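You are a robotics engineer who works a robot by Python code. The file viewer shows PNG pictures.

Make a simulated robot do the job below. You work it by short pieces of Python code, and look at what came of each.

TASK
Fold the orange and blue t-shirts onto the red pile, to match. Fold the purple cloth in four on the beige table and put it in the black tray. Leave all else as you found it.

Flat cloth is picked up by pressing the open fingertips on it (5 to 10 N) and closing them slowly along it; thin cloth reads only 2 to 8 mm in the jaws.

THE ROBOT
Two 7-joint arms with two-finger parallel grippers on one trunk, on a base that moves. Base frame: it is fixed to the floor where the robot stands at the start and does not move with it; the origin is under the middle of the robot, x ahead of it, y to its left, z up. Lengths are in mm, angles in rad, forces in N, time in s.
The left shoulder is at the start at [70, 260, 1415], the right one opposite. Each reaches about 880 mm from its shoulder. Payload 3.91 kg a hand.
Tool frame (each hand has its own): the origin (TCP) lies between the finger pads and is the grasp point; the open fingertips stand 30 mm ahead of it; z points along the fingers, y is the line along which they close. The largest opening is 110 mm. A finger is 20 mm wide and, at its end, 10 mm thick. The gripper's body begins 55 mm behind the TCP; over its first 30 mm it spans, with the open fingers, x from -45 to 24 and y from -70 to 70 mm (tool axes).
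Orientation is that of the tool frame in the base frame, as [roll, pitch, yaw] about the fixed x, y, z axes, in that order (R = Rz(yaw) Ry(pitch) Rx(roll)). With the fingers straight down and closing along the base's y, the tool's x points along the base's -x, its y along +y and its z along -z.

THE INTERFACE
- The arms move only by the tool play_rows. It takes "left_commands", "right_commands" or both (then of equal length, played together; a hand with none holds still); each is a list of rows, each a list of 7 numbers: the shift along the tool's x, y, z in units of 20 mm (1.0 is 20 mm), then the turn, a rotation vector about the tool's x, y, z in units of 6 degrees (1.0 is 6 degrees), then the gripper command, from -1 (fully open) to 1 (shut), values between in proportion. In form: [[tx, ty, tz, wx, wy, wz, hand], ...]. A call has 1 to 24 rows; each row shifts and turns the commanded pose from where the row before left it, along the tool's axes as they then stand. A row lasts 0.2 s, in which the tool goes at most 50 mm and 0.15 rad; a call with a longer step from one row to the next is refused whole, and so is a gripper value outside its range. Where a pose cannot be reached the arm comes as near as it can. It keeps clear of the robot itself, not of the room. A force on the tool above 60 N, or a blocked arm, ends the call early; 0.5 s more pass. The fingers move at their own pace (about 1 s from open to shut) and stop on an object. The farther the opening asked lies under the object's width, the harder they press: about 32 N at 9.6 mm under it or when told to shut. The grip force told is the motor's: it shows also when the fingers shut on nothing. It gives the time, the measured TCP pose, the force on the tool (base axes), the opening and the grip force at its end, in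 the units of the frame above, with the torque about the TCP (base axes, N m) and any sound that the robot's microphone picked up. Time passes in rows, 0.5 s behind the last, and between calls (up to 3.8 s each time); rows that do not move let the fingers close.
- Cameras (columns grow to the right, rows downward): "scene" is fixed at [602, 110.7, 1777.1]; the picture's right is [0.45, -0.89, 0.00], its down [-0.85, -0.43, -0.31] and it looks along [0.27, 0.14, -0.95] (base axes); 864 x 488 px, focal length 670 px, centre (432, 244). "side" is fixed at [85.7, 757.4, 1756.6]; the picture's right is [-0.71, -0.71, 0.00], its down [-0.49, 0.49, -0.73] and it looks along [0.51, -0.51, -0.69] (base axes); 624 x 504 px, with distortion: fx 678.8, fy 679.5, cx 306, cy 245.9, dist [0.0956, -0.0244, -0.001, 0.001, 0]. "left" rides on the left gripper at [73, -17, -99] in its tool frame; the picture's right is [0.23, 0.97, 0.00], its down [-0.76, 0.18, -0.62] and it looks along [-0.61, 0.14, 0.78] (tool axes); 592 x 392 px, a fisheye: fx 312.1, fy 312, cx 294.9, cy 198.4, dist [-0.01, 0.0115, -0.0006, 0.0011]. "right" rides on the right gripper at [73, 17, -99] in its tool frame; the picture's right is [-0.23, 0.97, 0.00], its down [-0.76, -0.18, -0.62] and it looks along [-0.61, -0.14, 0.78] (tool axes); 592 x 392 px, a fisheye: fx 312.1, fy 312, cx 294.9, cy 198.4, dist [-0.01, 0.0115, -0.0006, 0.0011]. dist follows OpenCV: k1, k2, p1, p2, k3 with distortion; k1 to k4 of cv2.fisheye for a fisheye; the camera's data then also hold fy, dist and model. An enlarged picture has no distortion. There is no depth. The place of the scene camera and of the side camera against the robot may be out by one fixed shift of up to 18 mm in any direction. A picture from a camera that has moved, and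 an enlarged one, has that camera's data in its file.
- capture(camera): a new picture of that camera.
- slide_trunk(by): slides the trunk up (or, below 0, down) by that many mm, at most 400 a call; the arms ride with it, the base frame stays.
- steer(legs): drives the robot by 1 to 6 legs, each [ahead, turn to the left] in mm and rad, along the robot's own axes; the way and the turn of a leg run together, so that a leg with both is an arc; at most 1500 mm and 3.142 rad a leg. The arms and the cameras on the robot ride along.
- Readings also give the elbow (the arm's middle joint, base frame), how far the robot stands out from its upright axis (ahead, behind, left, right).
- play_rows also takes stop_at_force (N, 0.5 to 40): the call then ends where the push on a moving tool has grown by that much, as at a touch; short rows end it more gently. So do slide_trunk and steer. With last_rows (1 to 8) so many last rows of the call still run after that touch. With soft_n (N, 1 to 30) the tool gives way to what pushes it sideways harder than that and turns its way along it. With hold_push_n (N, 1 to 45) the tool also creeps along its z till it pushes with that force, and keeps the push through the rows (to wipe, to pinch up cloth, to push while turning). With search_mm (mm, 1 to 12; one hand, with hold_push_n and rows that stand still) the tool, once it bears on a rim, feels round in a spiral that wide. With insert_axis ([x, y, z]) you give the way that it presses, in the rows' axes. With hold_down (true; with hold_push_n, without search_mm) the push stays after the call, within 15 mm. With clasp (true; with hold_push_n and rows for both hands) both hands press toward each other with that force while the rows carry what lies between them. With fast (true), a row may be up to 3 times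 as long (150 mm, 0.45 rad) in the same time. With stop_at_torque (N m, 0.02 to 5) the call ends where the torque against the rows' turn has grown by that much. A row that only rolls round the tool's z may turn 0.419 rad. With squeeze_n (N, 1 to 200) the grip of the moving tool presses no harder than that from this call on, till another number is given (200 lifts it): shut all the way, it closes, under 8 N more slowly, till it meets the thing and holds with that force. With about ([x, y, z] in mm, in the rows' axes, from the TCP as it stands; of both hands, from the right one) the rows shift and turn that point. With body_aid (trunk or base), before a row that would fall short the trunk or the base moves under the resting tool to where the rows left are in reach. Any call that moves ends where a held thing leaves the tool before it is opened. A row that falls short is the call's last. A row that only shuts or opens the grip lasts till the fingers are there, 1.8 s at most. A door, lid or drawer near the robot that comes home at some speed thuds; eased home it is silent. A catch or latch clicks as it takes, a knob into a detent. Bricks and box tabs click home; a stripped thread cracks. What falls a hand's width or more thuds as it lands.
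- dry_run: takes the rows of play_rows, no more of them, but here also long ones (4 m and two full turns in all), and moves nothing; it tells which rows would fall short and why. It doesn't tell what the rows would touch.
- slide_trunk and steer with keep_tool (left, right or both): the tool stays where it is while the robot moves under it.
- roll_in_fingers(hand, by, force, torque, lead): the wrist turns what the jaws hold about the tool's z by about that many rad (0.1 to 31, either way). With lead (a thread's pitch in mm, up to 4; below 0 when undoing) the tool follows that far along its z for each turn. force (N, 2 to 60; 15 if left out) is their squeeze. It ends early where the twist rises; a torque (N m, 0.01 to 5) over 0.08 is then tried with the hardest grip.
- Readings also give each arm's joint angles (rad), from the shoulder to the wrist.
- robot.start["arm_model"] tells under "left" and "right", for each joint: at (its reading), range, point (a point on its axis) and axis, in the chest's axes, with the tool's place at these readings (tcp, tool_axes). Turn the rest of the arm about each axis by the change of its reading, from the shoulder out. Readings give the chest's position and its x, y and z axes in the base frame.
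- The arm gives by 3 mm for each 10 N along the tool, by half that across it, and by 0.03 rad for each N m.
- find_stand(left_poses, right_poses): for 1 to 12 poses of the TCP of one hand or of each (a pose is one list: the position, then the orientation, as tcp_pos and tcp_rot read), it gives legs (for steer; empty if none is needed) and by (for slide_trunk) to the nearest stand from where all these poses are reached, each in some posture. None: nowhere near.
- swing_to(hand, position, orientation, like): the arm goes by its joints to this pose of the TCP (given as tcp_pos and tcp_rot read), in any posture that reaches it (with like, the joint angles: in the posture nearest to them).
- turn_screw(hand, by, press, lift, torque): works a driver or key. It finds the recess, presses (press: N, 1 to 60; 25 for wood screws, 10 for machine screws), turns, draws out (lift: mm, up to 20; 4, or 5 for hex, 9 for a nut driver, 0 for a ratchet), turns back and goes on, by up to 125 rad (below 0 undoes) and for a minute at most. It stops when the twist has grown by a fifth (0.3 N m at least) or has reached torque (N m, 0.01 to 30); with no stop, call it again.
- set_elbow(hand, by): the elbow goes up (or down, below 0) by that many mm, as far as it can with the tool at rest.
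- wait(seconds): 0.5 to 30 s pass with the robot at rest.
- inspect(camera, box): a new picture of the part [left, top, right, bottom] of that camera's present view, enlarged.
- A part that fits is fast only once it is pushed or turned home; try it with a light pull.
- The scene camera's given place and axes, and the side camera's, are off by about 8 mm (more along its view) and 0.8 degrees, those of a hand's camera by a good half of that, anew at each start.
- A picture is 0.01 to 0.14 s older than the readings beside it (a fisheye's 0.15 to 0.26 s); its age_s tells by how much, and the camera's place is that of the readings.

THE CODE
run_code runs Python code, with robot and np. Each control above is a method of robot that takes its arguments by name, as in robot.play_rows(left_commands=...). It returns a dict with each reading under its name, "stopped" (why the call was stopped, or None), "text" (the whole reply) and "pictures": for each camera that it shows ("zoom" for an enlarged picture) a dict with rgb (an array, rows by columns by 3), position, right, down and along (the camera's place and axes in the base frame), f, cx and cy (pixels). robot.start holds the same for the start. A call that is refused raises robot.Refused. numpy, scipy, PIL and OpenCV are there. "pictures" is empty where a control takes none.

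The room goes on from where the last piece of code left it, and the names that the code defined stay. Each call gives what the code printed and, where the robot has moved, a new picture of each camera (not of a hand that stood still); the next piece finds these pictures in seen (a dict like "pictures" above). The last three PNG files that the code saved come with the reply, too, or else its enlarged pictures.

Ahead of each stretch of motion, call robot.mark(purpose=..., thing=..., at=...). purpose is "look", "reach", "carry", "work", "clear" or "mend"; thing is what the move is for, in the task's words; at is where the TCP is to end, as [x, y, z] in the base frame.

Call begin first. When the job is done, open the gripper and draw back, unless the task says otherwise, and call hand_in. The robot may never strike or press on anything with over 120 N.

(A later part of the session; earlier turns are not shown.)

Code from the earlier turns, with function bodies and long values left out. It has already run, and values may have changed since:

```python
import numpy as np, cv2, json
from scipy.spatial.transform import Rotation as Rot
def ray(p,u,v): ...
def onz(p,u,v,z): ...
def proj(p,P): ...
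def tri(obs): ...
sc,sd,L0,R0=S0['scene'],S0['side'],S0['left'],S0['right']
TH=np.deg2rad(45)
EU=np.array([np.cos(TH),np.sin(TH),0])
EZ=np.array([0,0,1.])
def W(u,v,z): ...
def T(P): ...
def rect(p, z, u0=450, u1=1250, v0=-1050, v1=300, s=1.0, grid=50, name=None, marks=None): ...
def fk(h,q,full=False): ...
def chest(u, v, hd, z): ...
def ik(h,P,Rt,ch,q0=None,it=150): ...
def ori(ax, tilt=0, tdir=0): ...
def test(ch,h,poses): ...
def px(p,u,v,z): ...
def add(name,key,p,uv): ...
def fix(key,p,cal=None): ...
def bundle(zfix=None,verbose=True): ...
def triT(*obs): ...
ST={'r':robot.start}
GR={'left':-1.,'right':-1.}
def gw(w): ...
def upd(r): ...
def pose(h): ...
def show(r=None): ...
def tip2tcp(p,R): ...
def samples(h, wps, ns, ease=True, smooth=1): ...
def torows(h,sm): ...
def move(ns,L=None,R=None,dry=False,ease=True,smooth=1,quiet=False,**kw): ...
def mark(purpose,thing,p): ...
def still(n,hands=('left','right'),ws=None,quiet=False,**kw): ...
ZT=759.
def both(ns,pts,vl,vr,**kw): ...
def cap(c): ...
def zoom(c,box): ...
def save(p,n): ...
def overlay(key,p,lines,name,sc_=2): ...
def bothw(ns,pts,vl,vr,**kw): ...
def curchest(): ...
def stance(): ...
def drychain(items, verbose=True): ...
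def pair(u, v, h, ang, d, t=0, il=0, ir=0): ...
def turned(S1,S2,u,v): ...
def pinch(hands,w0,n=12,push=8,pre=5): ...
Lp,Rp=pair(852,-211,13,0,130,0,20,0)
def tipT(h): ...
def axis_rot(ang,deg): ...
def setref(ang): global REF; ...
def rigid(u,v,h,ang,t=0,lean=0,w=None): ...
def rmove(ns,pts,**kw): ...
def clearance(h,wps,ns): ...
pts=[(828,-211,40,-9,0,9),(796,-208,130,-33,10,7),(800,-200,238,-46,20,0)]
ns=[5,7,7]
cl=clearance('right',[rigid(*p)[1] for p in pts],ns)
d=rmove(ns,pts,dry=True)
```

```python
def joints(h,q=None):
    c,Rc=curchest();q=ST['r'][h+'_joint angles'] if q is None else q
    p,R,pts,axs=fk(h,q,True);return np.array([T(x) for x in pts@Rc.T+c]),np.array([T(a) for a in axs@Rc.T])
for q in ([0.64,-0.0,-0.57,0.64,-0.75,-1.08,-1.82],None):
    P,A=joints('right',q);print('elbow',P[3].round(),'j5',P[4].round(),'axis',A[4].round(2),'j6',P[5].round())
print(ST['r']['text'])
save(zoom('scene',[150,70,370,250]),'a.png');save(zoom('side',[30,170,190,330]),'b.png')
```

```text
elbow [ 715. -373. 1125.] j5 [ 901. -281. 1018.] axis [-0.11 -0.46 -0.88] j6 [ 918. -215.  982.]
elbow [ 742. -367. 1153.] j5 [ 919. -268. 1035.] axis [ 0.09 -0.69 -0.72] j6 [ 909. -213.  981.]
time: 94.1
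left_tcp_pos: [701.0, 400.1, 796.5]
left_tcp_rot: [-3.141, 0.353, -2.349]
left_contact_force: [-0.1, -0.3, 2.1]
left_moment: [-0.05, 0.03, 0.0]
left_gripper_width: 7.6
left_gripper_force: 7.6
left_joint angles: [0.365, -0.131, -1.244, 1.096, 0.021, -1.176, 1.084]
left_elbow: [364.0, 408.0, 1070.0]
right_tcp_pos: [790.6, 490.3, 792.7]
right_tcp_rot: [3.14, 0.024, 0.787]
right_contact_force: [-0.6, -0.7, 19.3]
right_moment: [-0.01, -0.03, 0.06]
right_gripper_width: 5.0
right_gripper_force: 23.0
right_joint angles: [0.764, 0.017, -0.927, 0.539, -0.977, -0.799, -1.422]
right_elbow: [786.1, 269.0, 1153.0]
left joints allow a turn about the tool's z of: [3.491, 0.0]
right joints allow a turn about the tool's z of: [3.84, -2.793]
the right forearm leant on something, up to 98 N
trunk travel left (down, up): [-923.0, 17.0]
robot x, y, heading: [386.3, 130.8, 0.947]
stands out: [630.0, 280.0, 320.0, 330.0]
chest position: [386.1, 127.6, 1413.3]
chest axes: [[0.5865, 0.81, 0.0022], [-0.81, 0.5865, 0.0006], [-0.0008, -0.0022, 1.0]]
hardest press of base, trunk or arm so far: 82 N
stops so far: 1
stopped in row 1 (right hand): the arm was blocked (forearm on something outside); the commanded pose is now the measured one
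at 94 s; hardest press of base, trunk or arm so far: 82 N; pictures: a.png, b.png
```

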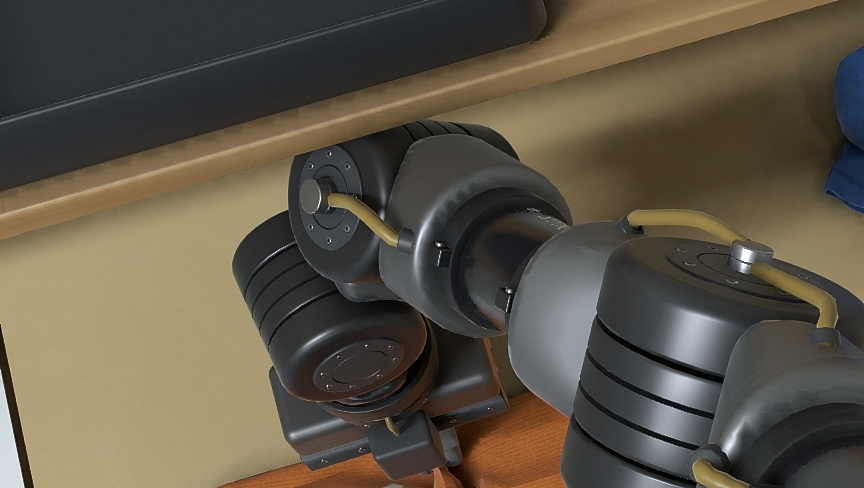

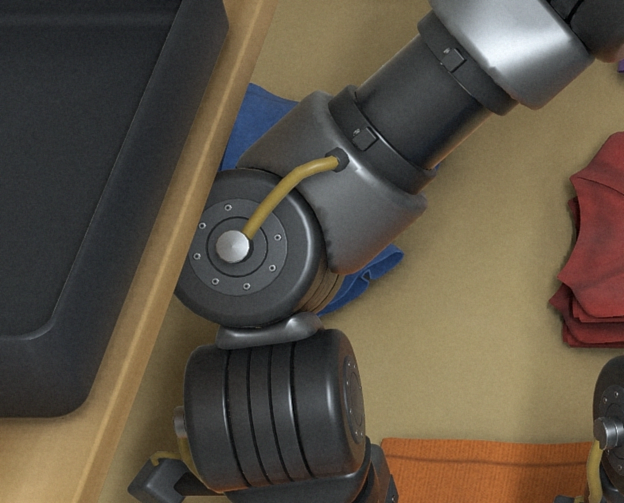

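```python
mark('mend','orange t-shirt',(905,-212,793))
r=upd(robot.set_elbow(hand='right',by=-45));show()
P,A=joints('right');print('elbow',P[3].round(),'j5',P[4].round(),'axis',A[4].round(2),'j6',P[5].round(),stance())
```

```text
t 94.7 stopped stopped (right hand): the arm was blocked (forearm on something outside); the commanded pose is now the measured one
  left tcp [ 779.3 -212.3  796.9] tip [ 789.6 -212.3  768.7] z [ 0.34  0.   -0.94] x [-0.94 -0.01 -0.34] F [-0.4 -0.1  1.6] w 7.6 gf 7.1 q [0.36, -0.13, -1.24, 1.1, 0.02, -1.18, 1.08] elb [ 547.   32. 1070.]
  right tcp [ 904.8 -212.3  792.9] tip [ 903.9 -212.3  762.9] z [-0.03 -0.   -1.  ] x [ 1.   -0.   -0.03] F [-0.5 -0.1 12.4] w 5.0 gf 22.7 q [0.76, 0.02, -0.93, 0.55, -0.99, -0.8, -1.41] elb [ 745. -366. 1153.]
   ['right hand out of reach, approached as far as the arm can: row 1', 'the right forearm leant on something, up to 65 N', 'hardest press of base, trunk or arm so far: 82 N', 'stops so far: 2', 'stopped (right hand): the arm was blocked (forearm on something outside); the commanded pose is now the measured one']
elbow [ 744. -367. 1153.] j5 [ 920. -267. 1036.] axis [ 0.09 -0.69 -0.72] j6 [ 910. -212.  982.] (np.float64(365.0), np.float64(-182.0), np.float64(9.1), np.float64(1413.9))
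at 95 s; hardest press of base, trunk or arm so far: 82 N; pictures: scene, side
```

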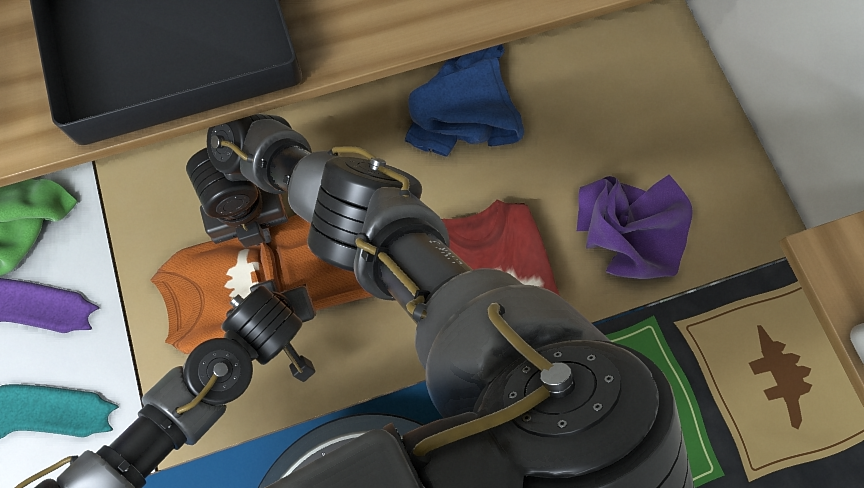

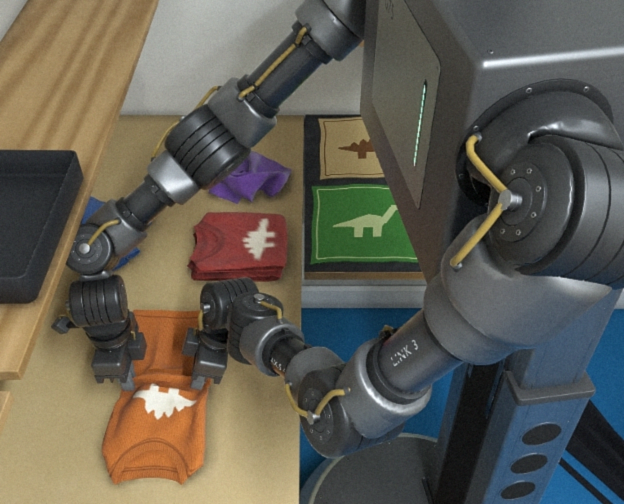

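```python
r=upd(robot.wait(seconds=0.5));show()
r=upd(robot.set_elbow(hand='right',by=-40));show()
P,A=joints('right');print('elbow',P[3].round(),'j5',P[4].round(),'axis',A[4].round(2),'j6',P[5].round(),stance(),r['chest axes'])
```

```text
t 95.3 stopped None
  left tcp [ 779.  -212.6  796.8] tip [ 789.3 -212.6  768.6] z [ 0.34  0.   -0.94] x [-0.94 -0.   -0.34] F [-0.4  0.1  1.7] w 7.6 gf 7.5 q [0.36, -0.13, -1.24, 1.1, 0.02, -1.18, 1.08] elb [ 547.   32. 1070.]
  right tcp [ 904.8 -212.3  792.8] tip [ 903.9 -212.3  762.8] z [-0.03 -0.   -1.  ] x [ 1.   -0.   -0.03] F [-0.2 -0.1 13.6] w 5.0 gf 23.0 q [0.76, 0.02, -0.92, 0.54, -0.99, -0.8, -1.41] elb [ 745. -366. 1153.]
   ['the right forearm leant on something, up to 33 N', 'hardest press of base, trunk or arm so far: 82 N', 'stops so far: 2']
t 96.4 stopped None
  left tcp [ 779.7 -212.5  796.3] tip [ 790.  -212.5  768.1] z [ 0.34  0.   -0.94] x [-0.94 -0.   -0.34] F [ 0.6 -0.3  2.2] w 7.6 gf 7.6 q [0.36, -0.13, -1.25, 1.1, 0.02, -1.18, 1.08] elb [ 547.   30. 1070.]
  right tcp [ 909.6 -211.6  793.3] tip [ 908.9 -211.6  763.3] z [-0.02  0.   -1.  ] x [ 1.   -0.   -0.02] F [-0.8 -0.4  6.4] w 5.0 gf 22.8 q [0.62, -0.0, -0.55, 0.67, -0.79, -1.12, -1.79] elb [ 711. -373. 1121.]
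   ['the right forearm leant on something, up to 33 N', 'hardest press of base, trunk or arm so far: 82 N', 'stops so far: 2']
elbow [ 711. -373. 1121.] j5 [ 899. -279. 1018.] axis [-0.11 -0.43 -0.9 ] j6 [ 914. -211.  984.] (np.float64(365.6), np.float64(-181.1), np.float64(9.0), np.float64(1413.7)) [[0.5874, 0.8093, 0.0004], [-0.8093, 0.5874, -0.0003], [-0.0005, -0.0001, 1.0]]
at 97 s; hardest press of base, trunk or arm so far: 82 N; pictures: scene, right, side
```

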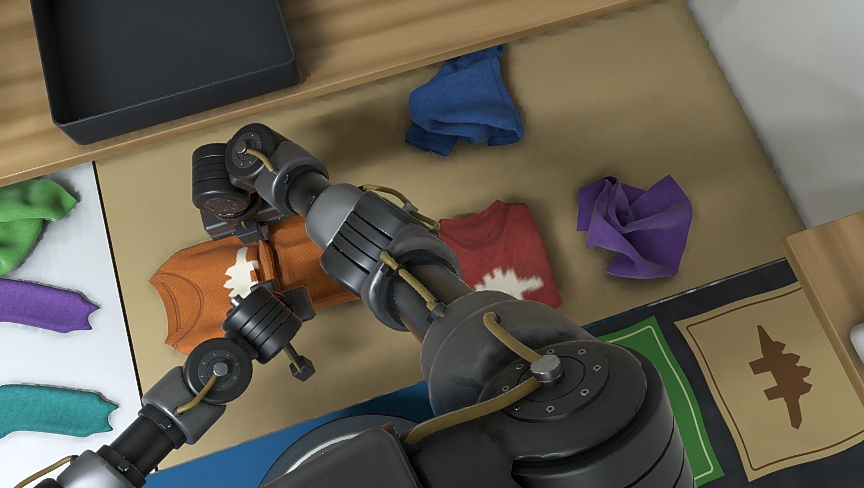

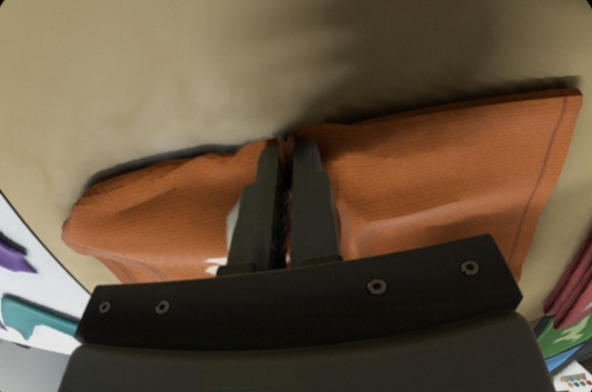

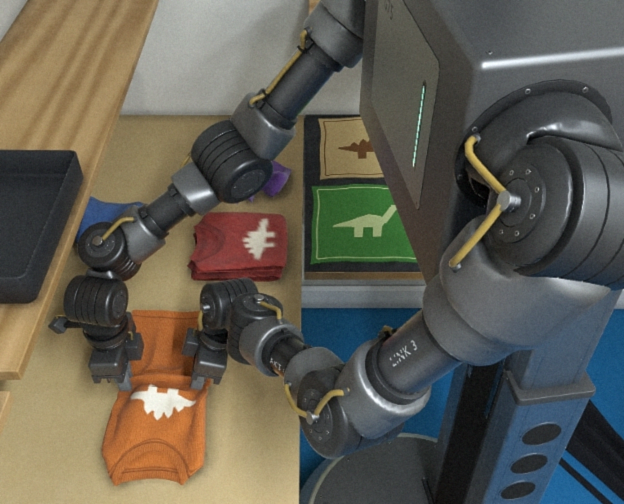

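```python
mark('mend','orange t-shirt',(835,-223,802))
r=upd(robot.slide_trunk(by=9));show()
if not r['stopped'] and 'leant' not in r['text']:
    r=upd(robot.steer(legs=[[-75,0]]));show();print(stance())
    P,A=joints('right');print('elbow',P[3].round(),'j5',P[4].round(),'j6',P[5].round())
```

```text
t 97.4 stopped None
  left tcp [ 779.8 -212.1  804.7] tip [ 790.1 -212.1  776.5] z [ 0.34  0.   -0.94] x [-0.94 -0.01 -0.34] F [-0.1  0.1  0.1] w 7.3 gf 7.0 q [0.36, -0.13, -1.24, 1.1, 0.02, -1.18, 1.09] elb [ 546.   31. 1079.]
  right tcp [ 909.3 -211.7  800. ] tip [ 908.6 -211.7  770. ] z [-0.02  0.   -1.  ] x [ 1.   -0.   -0.02] F [-0.3 -0.3  1.4] w 5.0 gf 22.6 q [0.61, -0.0, -0.53, 0.68, -0.77, -1.13, -1.82] elb [ 709. -373. 1128.]
   ['hardest press of base, trunk or arm so far: 82 N', 'stops so far: 2']
t 100.2 stopped None
  left tcp [ 707.5 -221.9  803.9] tip [ 717.7 -221.8  775.7] z [ 0.34  0.   -0.94] x [-0.94 -0.01 -0.34] F [ 0.4 -0.4  0.1] w 7.3 gf 7.0 q [0.49, -0.11, -1.38, 1.08, -0.32, -1.14, 1.54] elb [ 511.   33. 1097.]
  right tcp [ 836.9 -221.1  799.2] tip [ 836.1 -221.2  769.2] z [-0.02 -0.   -1.  ] x [ 1.    0.   -0.02] F [-0.2 -0.2  1.5] w 5.0 gf 22.8 q [0.61, -0.0, -0.53, 0.68, -0.77, -1.13, -1.82] elb [ 636. -383. 1128.]
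   ['hardest press of base, trunk or arm so far: 82 N', 'stops so far: 2']
(np.float64(294.9), np.float64(-191.8), np.float64(9.2), np.float64(1422.6))
elbow [ 638. -383. 1128.] j5 [ 826. -289. 1024.] j6 [ 843. -221.  991.]
at 100 s; hardest press of base, trunk or arm so far: 82 N; pictures: scene, right, left, side
```

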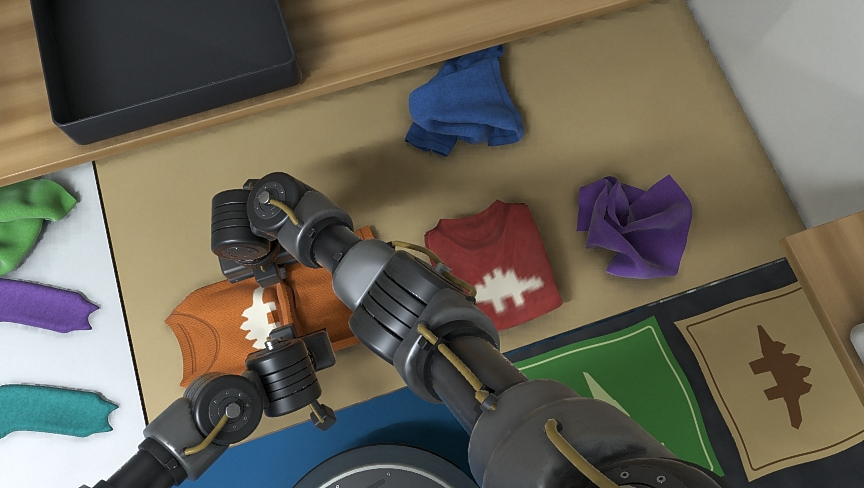

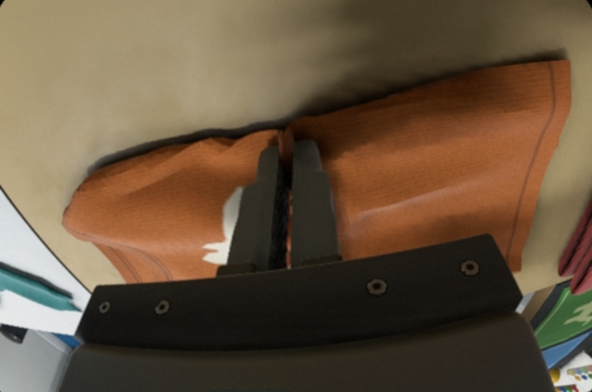

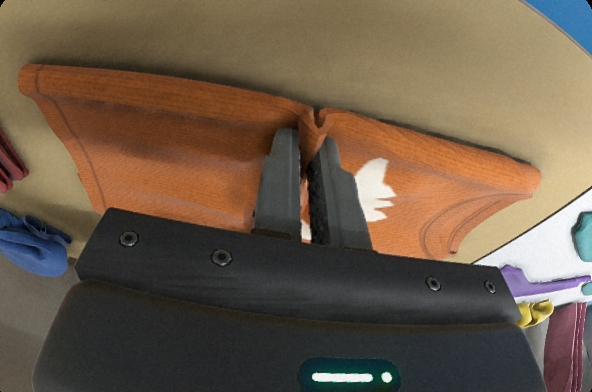

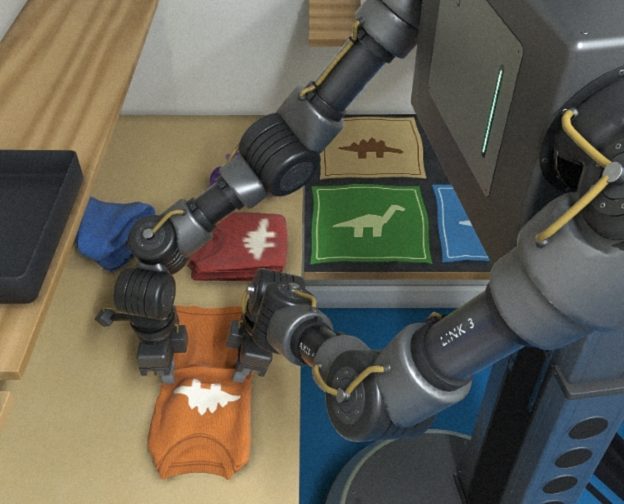

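```python
setref(0)
for k,s_ in(('L',-1),('R',1)):
    REF[k]=(REF[k][0]+s_*4*EU,REF[k][1])
S1=stance();S2=(S1[0],S1[1],-31,S1[3])
pts=[(775,-218,60,-8,2,0),(768,-210,150,-30,12,0),(770,-200,240,-50,22,0)];ns=[5,6,7]
ch_=[(None,*[x[:2] for x in rigid(*p)]) for p in pts]+[(S2,*[x[:2] for x in rigid(*p)]) for p in [(850,-545,232,-90,28),(740,-545,130,-90,32),(650,-545,58,-90,38)]]
drychain(ch_)
cl=clearance('right',[rigid(*p)[1] for p in pts],ns);print(cl)
d=rmove(ns,pts,dry=True)
if 'every row' in d['text'] and cl.min()>35:
    mark('work','orange t-shirt',(802,-255,ZT+268))
    r=rmove(ns,pts)
    save(zoom('side',[80,230,350,470]),'a.png')
```

```text
every row is in reach
[55. 49. 43. 39. 37. 42. 44. 48. 54. 48. 42. 40. 41. 46. 53. 61. 68. 73.]
left max step 15.7 0.07
right max step 15.6 0.07
every row is in reach
t 107.0 stopped None
  left tcp [ 711.1 -151.5 1028.7] tip [ 726.  -152.6 1002.6] z [ 0.49 -0.03 -0.87] x [-0.51  0.8  -0.32] F [-0.2 -0.2 -0.3] w 7.1 gf 6.2 q [0.24, -0.06, -0.74, 1.95, -0.73, -1.77, 0.36] elb [ 438.   51. 1062.]
  right tcp [ 802.2 -255.9 1024.5] tip [ 810.4 -248.2  996.7] z [ 0.27  0.26 -0.93] x [ 0.65 -0.76 -0.02] F [-0.6 -0.2  0.8] w 4.8 gf 21.6 q [1.14, 0.56, -1.5, 1.93, -1.2, -0.63, 0.62] elb [ 734. -563. 1285.]
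   ["left joints allow a turn about the tool's z of: [0.175, -3.142]", "right joints allow a turn about the tool's z of: [2.443, -3.84]", 'hardest press of base, trunk or arm so far: 82 N', 'stops so far: 2']
at 107 s; hardest press of base, trunk or arm so far: 82 N; pictures: scene, right, left, side, a.png
```

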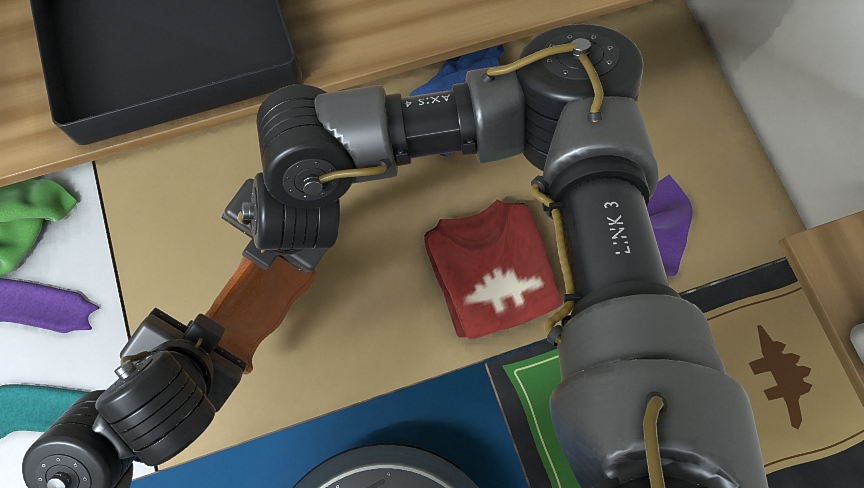

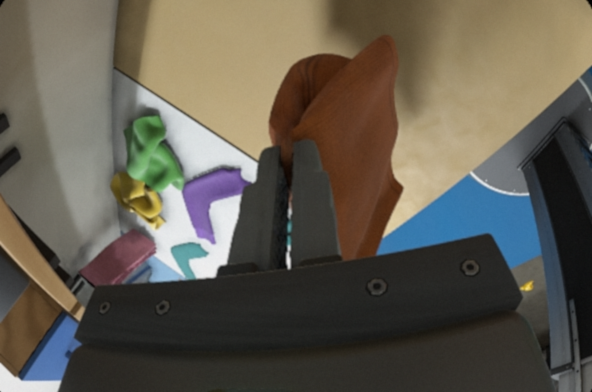

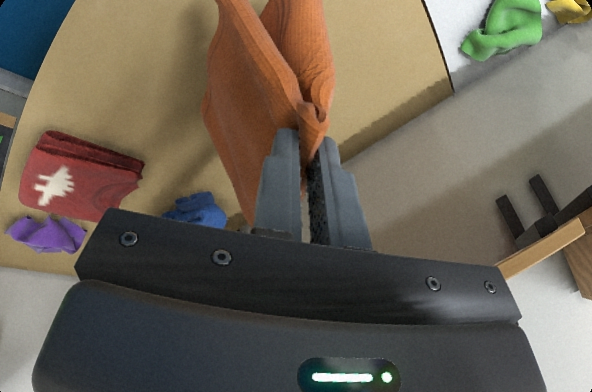

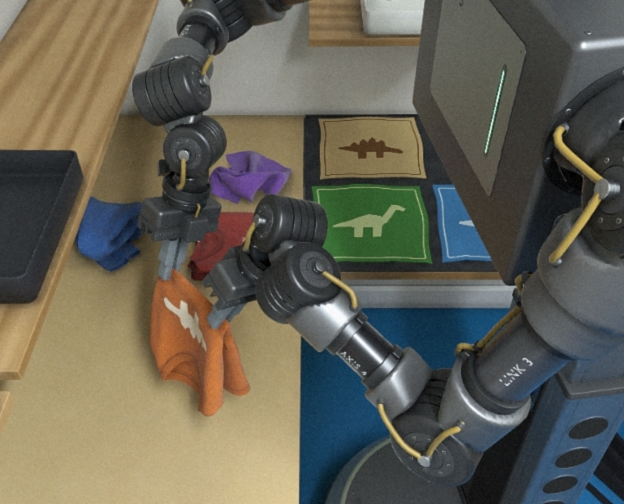

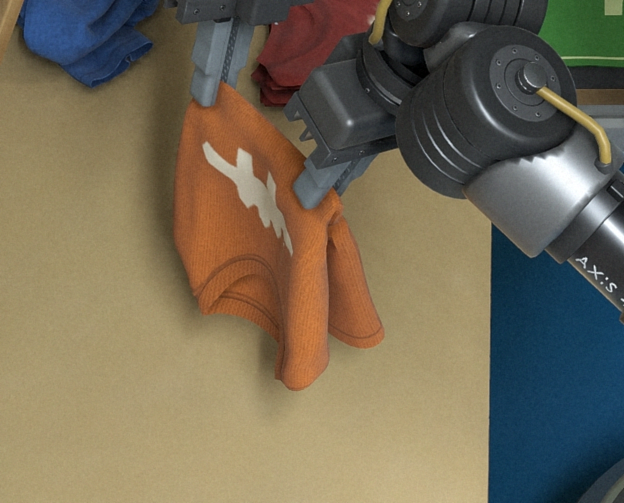

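```python
save(zoom('left',[150,0,400,240]),'a.png');save(zoom('right',[220,10,460,260]),'b.png')
Za=zoom('side',[290,0,460,110]);save(Za,'c.png')
print(T(onz(fix('scene',sc),851,330,1150)),T(onz(fix('side',sd),364,8,1150)),T(onz(fix('side',sd),364,35,1103)),T(onz(fix('side',sd),530,30,1103)),T(onz(fix('side',sd),540,42,1103)))
```

```text
[ 483.21639561 -777.69789098 1150.        ] [ 488.65183427 -827.88275378 1150.        ] [ 486.80757031 -809.96676061 1103.        ] [ 155.43321735 -821.06330023 1103.        ] [ 147.24829372 -771.54878676 1103.        ]
at 108 s; hardest press of base, trunk or arm so far: 82 N; pictures: a.png, b.png, c.png
```

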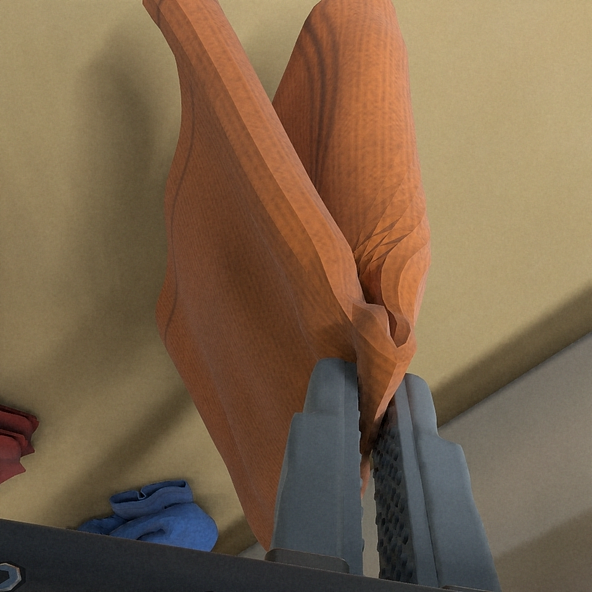

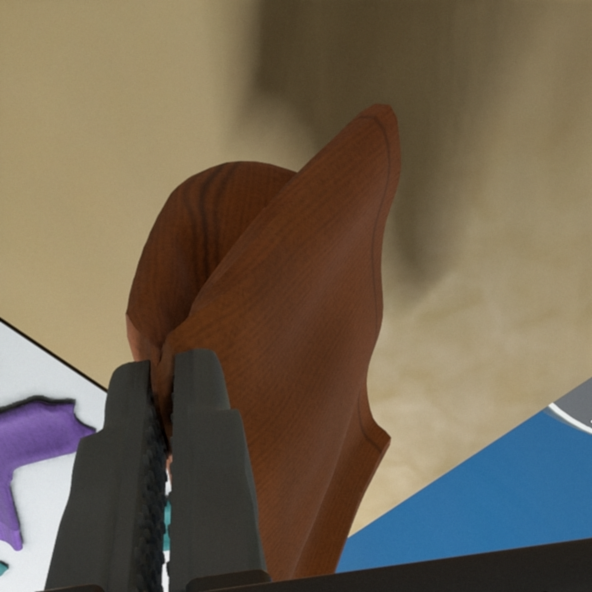

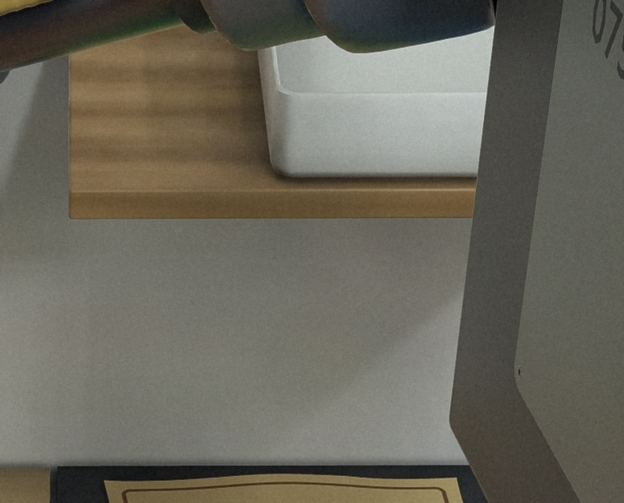

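```python
mark('carry','orange t-shirt',(860,-609,ZT+230))
r=upd(robot.steer(legs=[[0,np.deg2rad(-40)]]));show();print(stance())
pts=[(790,-535,245,-90,30),(878,-545,225,-90,35)];ns=[6,6]
print(clearance('right',[rigid(*p)[1] for p in pts],ns),clearance('left',[rigid(*p)[0] for p in pts],ns))
d=rmove(ns,pts,dry=True)
if 'every row' in d['text']:
    r=rmove(ns,pts)
    save(zoom('side',[90,130,320,320]),'a.png')
```

```text
t 110.8 stopped None
  left tcp [ 639.2 -432.  1028.4] tip [ 649.9 -442.4 1002.3] z [ 0.36 -0.34 -0.87] x [ 0.12  0.94 -0.32] F [-0.1  0.1 -0.5] w 7.1 gf 6.7 q [0.25, -0.06, -0.74, 1.95, -0.73, -1.77, 0.36] elb [ 562. -101. 1063.]
  right tcp [ 641.  -570.3 1025.1] tip [ 652.3 -569.6  997.3] z [ 0.38  0.02 -0.93] x [ 0.01 -1.   -0.02] F [-0.4  0.3  0.9] w 4.6 gf 22.1 q [1.14, 0.56, -1.49, 1.93, -1.2, -0.63, 0.62] elb [ 390. -761. 1285.]
   ['hardest press of base, trunk or arm so far: 82 N', 'stops so far: 2']
(np.float64(291.8), np.float64(-193.1), np.float64(-31.0), np.float64(1422.0))
[237. 218. 195. 172. 148. 126. 110.  95.  80.  66.  54.  46.] [235. 216. 193. 170. 146. 125. 108.  93.  78.  63.  51.  43.]
left max step 26.0 0.026
right max step 26.2 0.026
every row is in reach
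t 114.5 stopped None
  left tcp [ 859.6 -470.7 1009.1] tip [ 875.8 -481.   986. ] z [ 0.54 -0.34 -0.77] x [ 0.19  0.94 -0.29] F [-0.6 -0.1 -0.3] w 7.1 gf 6.2 q [0.75, 0.19, -1.0, 1.45, -0.53, -1.26, 0.4] elb [ 740. -103. 1157.]
  right tcp [ 863.2 -608.7 1006.2] tip [ 880.3 -608.1  981.6] z [ 0.57  0.02 -0.82] x [ 0.01 -1.   -0.02] F [-0.6  0.6  1.1] w 4.6 gf 21.9 q [1.16, 0.22, -1.47, 1.03, -0.71, -0.37, -0.04] elb [ 488. -676. 1276.]
   ["left joints allow a turn about the tool's z of: [5.061, -2.967]", "right joints allow a turn about the tool's z of: [4.538, -3.665]", 'hardest press of base, trunk or arm so far: 82 N', 'stops so far: 2']
at 115 s; hardest press of base, trunk or arm so far: 82 N; pictures: scene, right, left, side, a.png
```

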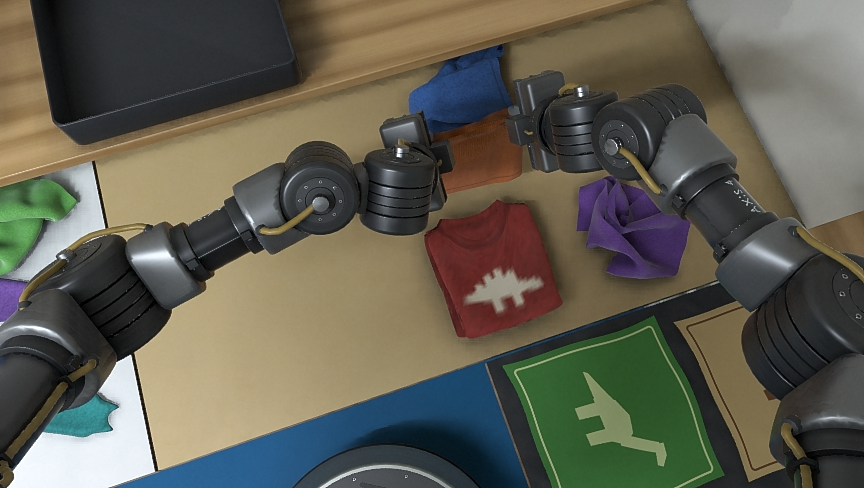

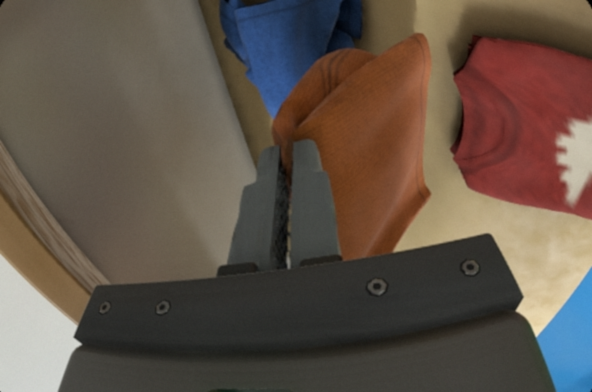

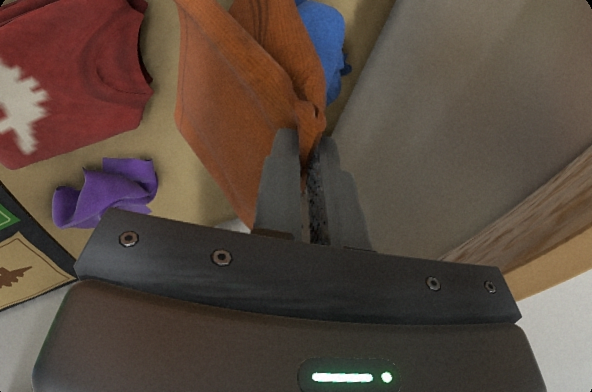

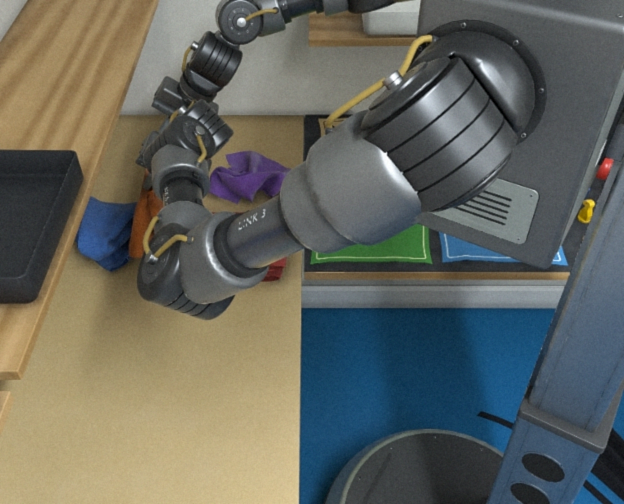

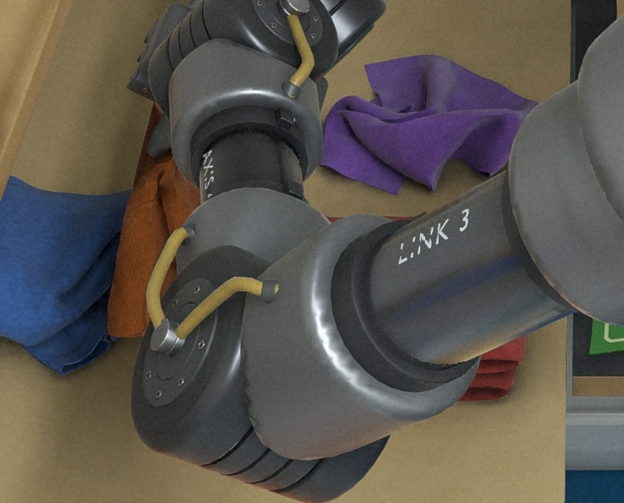

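```python
Rr_,Ll_,Sc_=seen['right'],seen['left'],seen['scene']
print('hem right corner',triT(('right',Rr_,424,35),('scene',Sc_,521,176)))
print('hem right corner',triT(('right',Rr_,424,35),('left',Ll_,176,120)))
print('hem left corner',[T(onz(fix('right',Rr_),430,195,z)).round() for z in (790,800,810,820)])
```

```text
hem right corner (array([ 854., -629.,  824.]), [0.6, 0.6])
hem right corner (array([ 859., -625.,  808.]), [0.8, 0.8])
hem left corner [array([ 858., -433.,  790.]), array([ 856., -442.,  800.]), array([ 854., -451.,  810.]), array([ 851., -460.,  820.])]
at 115 s; hardest press of base, trunk or arm so far: 82 N; pictures: none, as the robot has not moved
```

```python
mark('carry','orange t-shirt',(643,-609,ZT+75))
pts=[(874,-545,188,-90,35),(815,-545,180,-90,35),(748,-545,140,-90,36),(700,-545,96,-90,38),(676,-545,66,-90,40)];ns=[4,5,5,4,4]
d=rmove(ns,pts,dry=True)
if 'every row' in d['text']:
    r=rmove(ns,pts)
    Za=zoom('scene',[400,160,620,350]);save(Za,'b.png')
    rect(fix('scene',Za),ZT+50,u0=620,u1=900,v0=-680,v1=-420,s=2.5,grid=20,name='a.png')
```

```text
left max step 16.6 0.011
right max step 16.5 0.011
every row is in reach
t 119.8 stopped None
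  left tcp [ 655.3 -472.6  848.5] tip [ 673.6 -482.7  827. ] z [ 0.61 -0.34 -0.72] x [ 0.21  0.94 -0.27] F [-0.3  0.3  0.2] w 7.1 gf 6.4 q [0.73, -0.04, -1.92, 1.24, 0.05, -1.32, 0.71] elb [ 672. -170. 1134.]
  right tcp [ 659.2 -609.1  845.4] tip [ 678.3 -608.3  822.3] z [ 0.64  0.03 -0.77] x [ 0.02 -1.   -0.02] F [-0.3  0.6  1.6] w 4.6 gf 21.5 q [0.77, 0.59, -1.68, 1.44, -0.07, -0.48, -0.29] elb [ 318. -727. 1181.]
   ["left joints allow a turn about the tool's z of: [2.443, -2.269]", "right joints allow a turn about the tool's z of: [4.887, -3.316]", 'hardest press of base, trunk or arm so far: 82 N', 'stops so far: 2']
at 120 s; hardest press of base, trunk or arm so far: 82 N; pictures: scene, right, left, side, b.png, a.png
```

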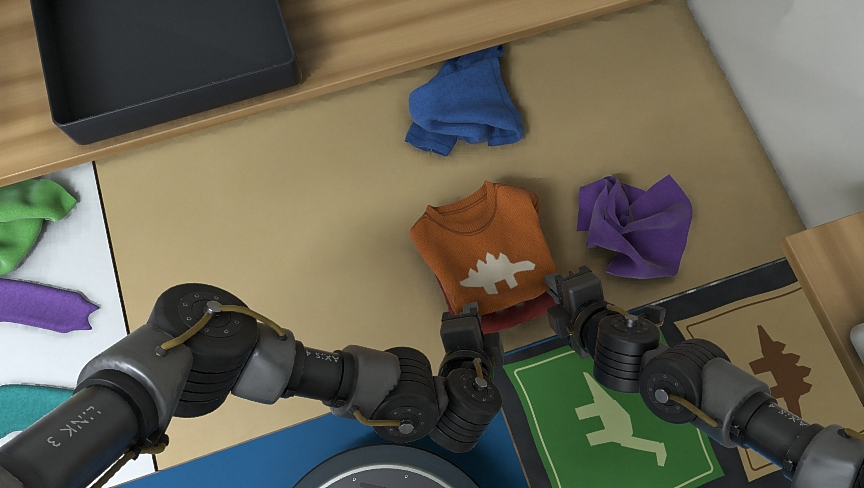

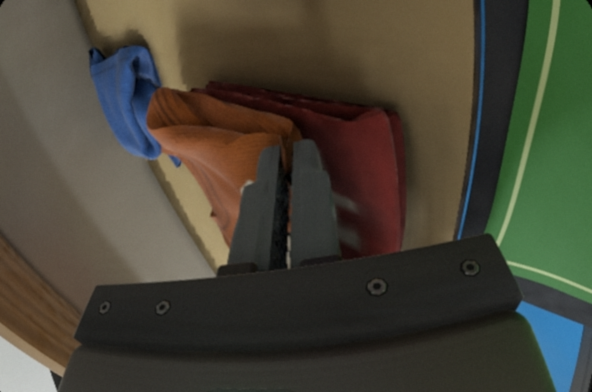

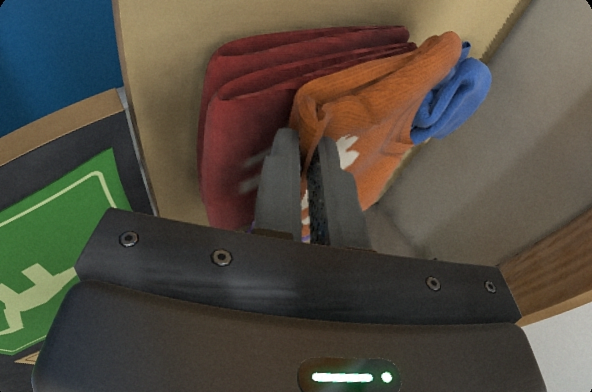

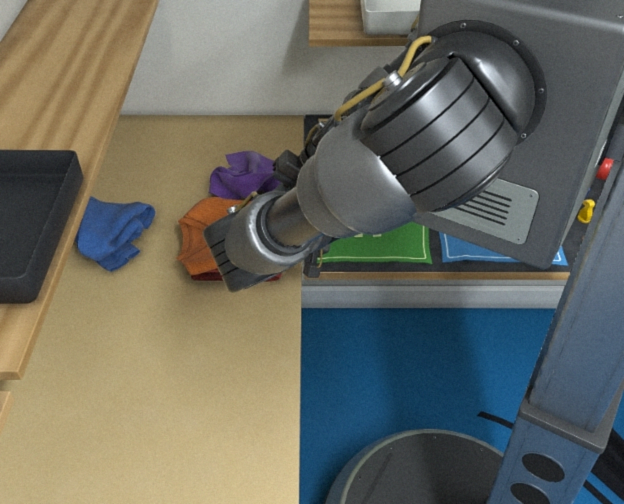

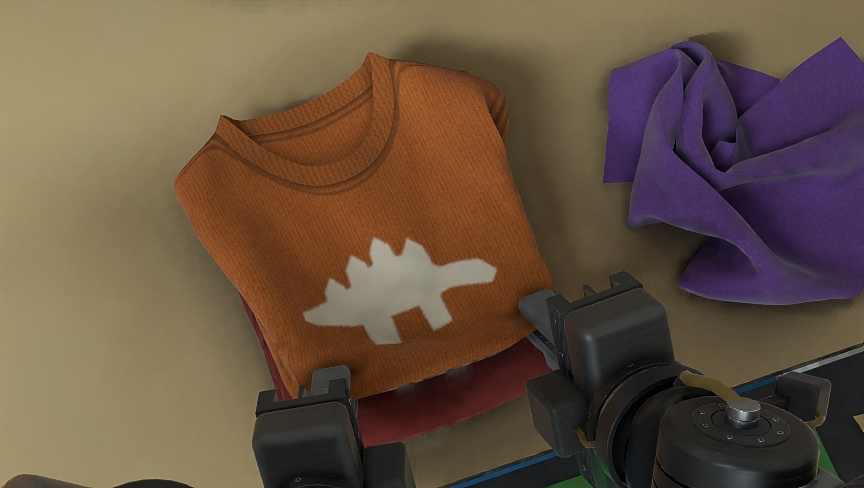

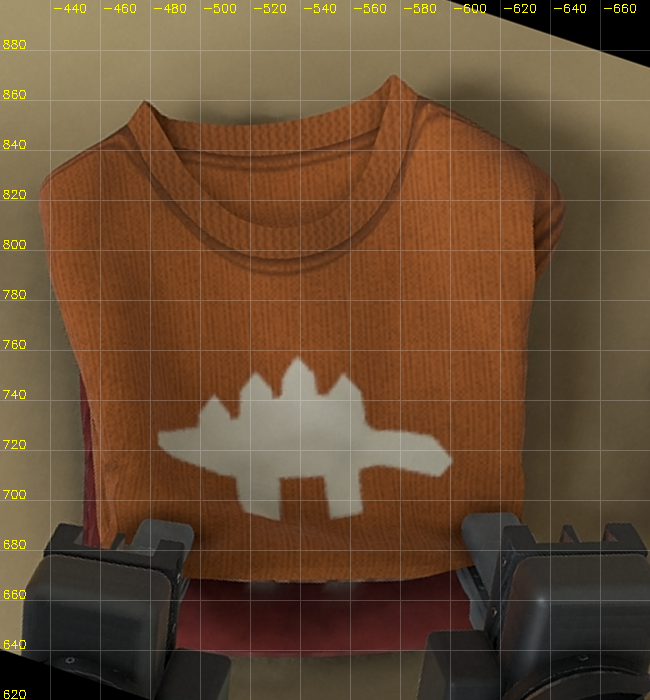

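```python
def swivel(h,tipR=None,n=14,step=-8):
    P,A=joints(h);s,e,w=P[1],P[3],P[5];ax=(w-s)/np.linalg.norm(w-s)
    for k in range(-2,n):
        E=s+Rot.from_rotvec(ax*np.deg2rad(step*k)).apply(e-s)
        print(k,E.round(),round(np.hypot(max(0,E[1]+791),max(0,E[2]-1103))),round(np.hypot(max(0,E[1]+810),max(0,E[2]-1158))))
swivel('right',n=10)
print(joints('right'))
```

```text
-2 [ 282. -704. 1145.] 97 106
-1 [ 299. -717. 1163.] 95 93
0 [ 318. -728. 1181.] 100 86
1 [ 338. -734. 1199.] 111 86
2 [ 360. -737. 1216.] 125 93
3 [ 383. -737. 1233.] 141 105
4 [ 406. -732. 1248.] 156 119
5 [ 429. -724. 1262.] 172 135
6 [ 451. -713. 1274.] 188 152
7 [ 473. -698. 1284.] 204 169
8 [ 493. -680. 1292.] 220 187
9 [ 511. -660. 1298.] 235 206
(array([[ 255.65295532, -389.51186896, 1421.9       ],
       [ 218.45604224, -451.50928549, 1421.89883023],
       [ 241.90285425, -539.50177814, 1354.00164146],
       [ 317.88772833, -727.65268431, 1181.01552809],
       [ 486.21489355, -650.84901193, 1037.48995072],
       [ 537.25228302, -614.75506624,  991.56020045],
       [ 572.34664762, -613.24074327,  949.23890085]]), array([[-5.14433358e-01, -8.57530355e-01, -9.99999995e-05],
       [-6.17900983e-01,  3.70738355e-01, -6.93362421e-01],
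       [ 2.06351830e-01, -7.74534417e-01, -5.97925881e-01],
       [ 6.94821450e-01, -3.14300958e-01,  6.46867885e-01],
       [ 1.14632109e-01, -8.39524395e-01, -5.31091583e-01],
       [ 7.44115180e-01, -2.81596863e-01,  6.05801787e-01],
       [ 6.37481967e-01,  2.82494758e-02, -7.69947211e-01]]))
at 120 s; hardest press of base, trunk or arm so far: 82 N; pictures: none, as the robot has not moved
```

```python
mark('carry','orange t-shirt',(628,-610,ZT+72))
r=upd(robot.set_elbow(hand='right',by=-90));show()
if not r['stopped']:
    r=rmove([5],[(651,-548,55,-93.5,42)],smooth=0)
    Za=zoom('scene',[400,160,620,350])
    rect(fix('scene',Za),ZT+52,u0=620,u1=900,v0=-680,v1=-420,s=2.5,grid=20,name='a.png')
    save(zoom('right',[110,30,430,280]),'b.png');save(zoom('left',[170,0,500,260]),'c.png')
```

```text
t 121.5 stopped None
  left tcp [ 655.3 -472.5  848.6] tip [ 673.6 -482.6  827.1] z [ 0.61 -0.34 -0.72] x [ 0.21  0.94 -0.27] F [-0.4 -0.3  0.1] w 7.1 gf 6.0 q [0.73, -0.04, -1.92, 1.24, 0.05, -1.32, 0.71] elb [ 672. -170. 1134.]
  right tcp [ 659.2 -609.   845.6] tip [ 678.4 -608.2  822.5] z [ 0.64  0.03 -0.77] x [ 0.02 -1.   -0.02] F [-0.3  0.3  1.3] w 4.6 gf 21.8 q [0.3, 0.45, -0.76, 1.42, -0.38, -0.57, -0.89] elb [ 249. -639. 1093.]
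   ['hardest press of base, trunk or arm so far: 82 N', 'stops so far: 2']
t 123.1 stopped None
  left tcp [ 634.9 -473.8  837.2] tip [ 653.2 -485.1  816.3] z [ 0.61 -0.37 -0.7 ] x [ 0.28  0.93 -0.25] F [0.1 0.4 0. ] w 7.1 gf 6.7 q [0.73, -0.09, -2.03, 1.21, 0.09, -1.31, 0.72] elb [ 662. -181. 1135.]
  right tcp [ 630.  -610.4  834.3] tip [ 650.1 -611.   812. ] z [ 0.67 -0.02 -0.74] x [-0.05 -1.   -0.02] F [-0.4  0.5  1.5] w 4.6 gf 22.1 q [0.2, 0.48, -0.76, 1.48, -0.23, -0.55, -0.92] elb [ 216. -631. 1088.]
   ["left joints allow a turn about the tool's z of: [2.094, -2.094]", "right joints allow a turn about the tool's z of: [2.967, -3.142]", 'hardest press of base, trunk or arm so far: 82 N', 'stops so far: 2']
at 123 s; hardest press of base, trunk or arm so far: 82 N; pictures: scene, right, left, side, a.png, b.png, c.png
```

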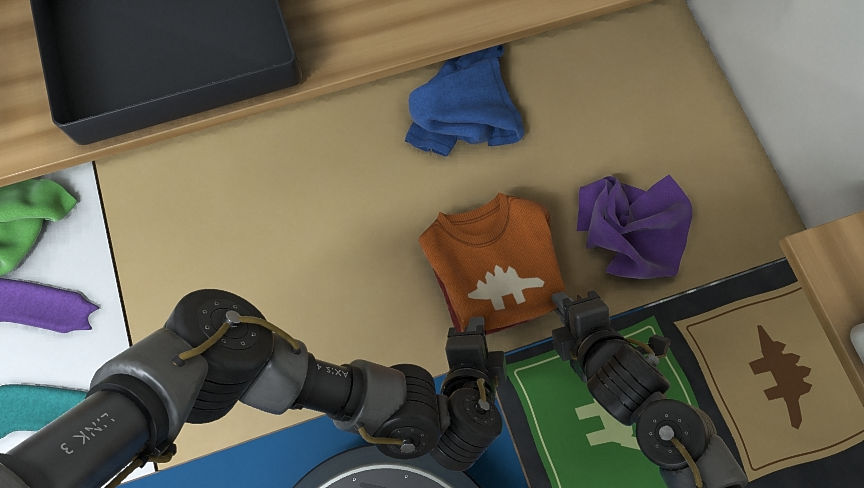

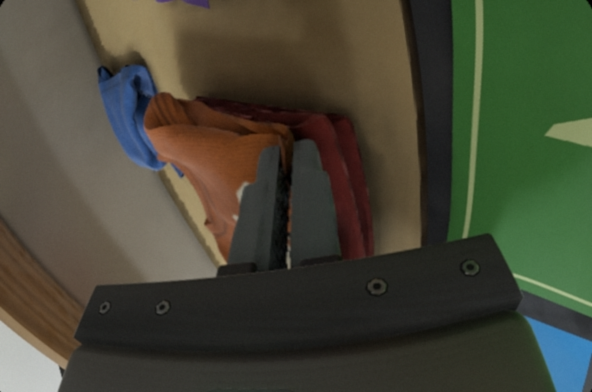

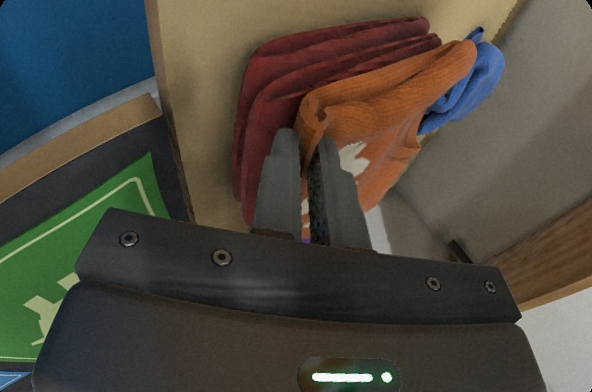

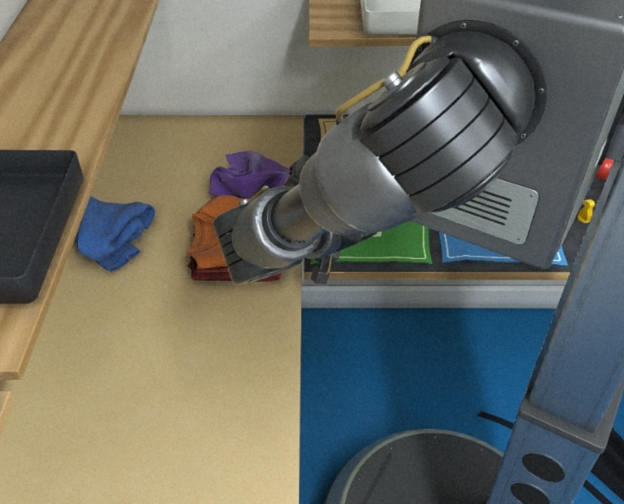

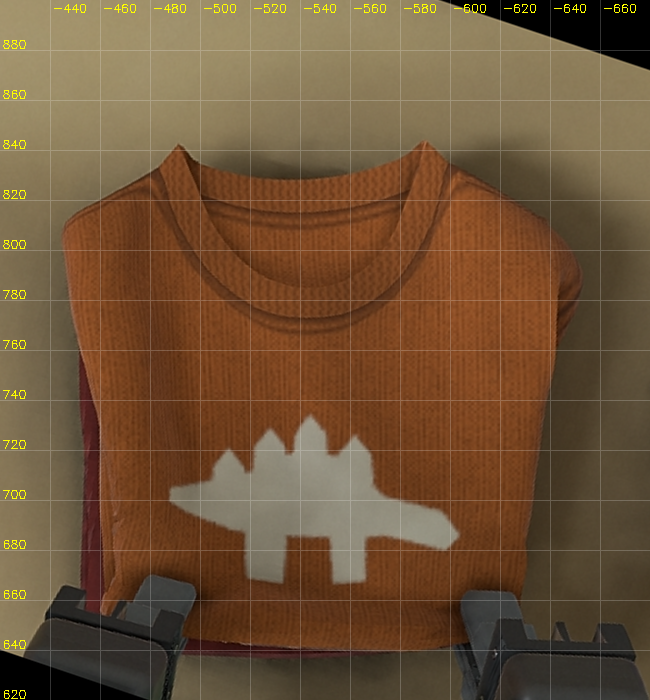

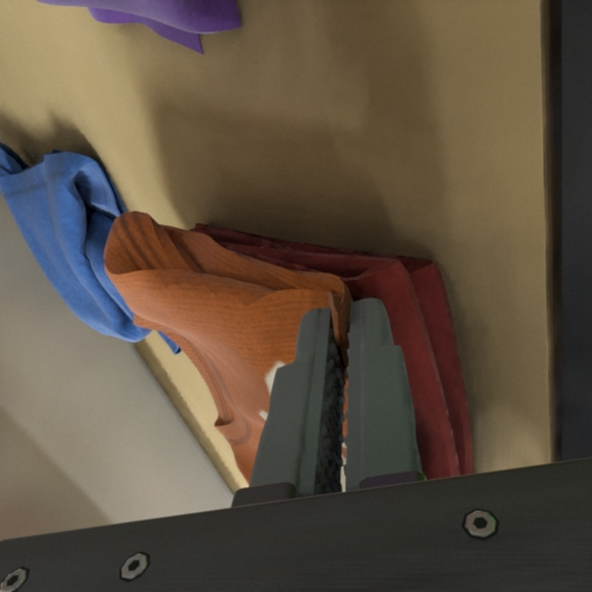

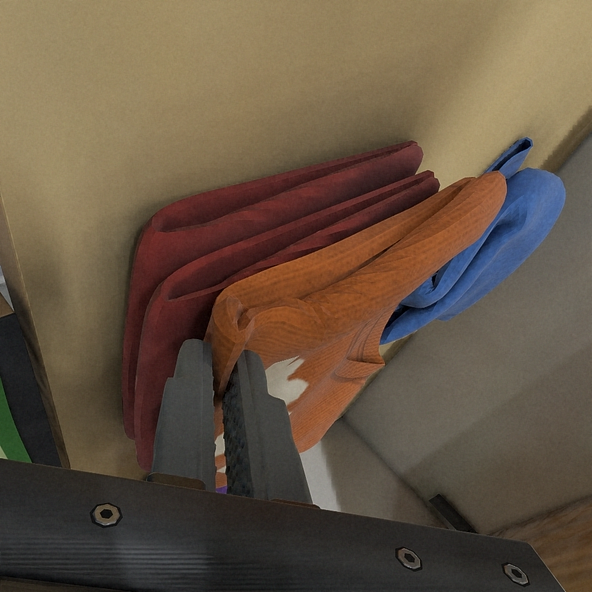

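```python
mark('clear','orange t-shirt',(585,-612,ZT+125))
r=rmove([1,3,4],[(651,-548,54,-93.5,42,0,22),(622,-546,55,-93.5,42,0,22),(606,-546,100,-93.5,38,0,22)],smooth=0)
Za=zoom('scene',[400,160,620,350]);save(Za,'b.png')
rect(fix('scene',Za),ZT+55,u0=620,u1=900,v0=-680,v1=-420,s=2.5,grid=20,name='a.png')
```

```text
t 125.2 stopped None
  left tcp [ 590.5 -471.4  883.3] tip [ 607.4 -482.7  861.2] z [ 0.56 -0.38 -0.74] x [ 0.26  0.93 -0.27] F [-0.1 -0.1 -0.3] w 22.1 gf 0.0 q [0.73, -0.06, -1.94, 1.44, 0.07, -1.47, 0.67] elb [ 666. -174. 1133.]
  right tcp [ 584.8 -609.5  879.8] tip [ 603.4 -609.8  856.2] z [ 0.62 -0.01 -0.79] x [-0.05 -1.   -0.02] F [-0.6  0.4  1.3] w 21.6 gf 0.1 q [0.14, 0.61, -0.71, 1.74, -0.39, -0.72, -0.75] elb [ 175. -659. 1107.]
   ["left joints allow a turn about the tool's z of: [2.793, -2.443]", "right joints allow a turn about the tool's z of: [3.491, -3.142]", 'hardest press of base, trunk or arm so far: 82 N', 'stops so far: 2']
at 125 s; hardest press of base, trunk or arm so far: 82 N; pictures: scene, right, left, side, b.png, a.png
```

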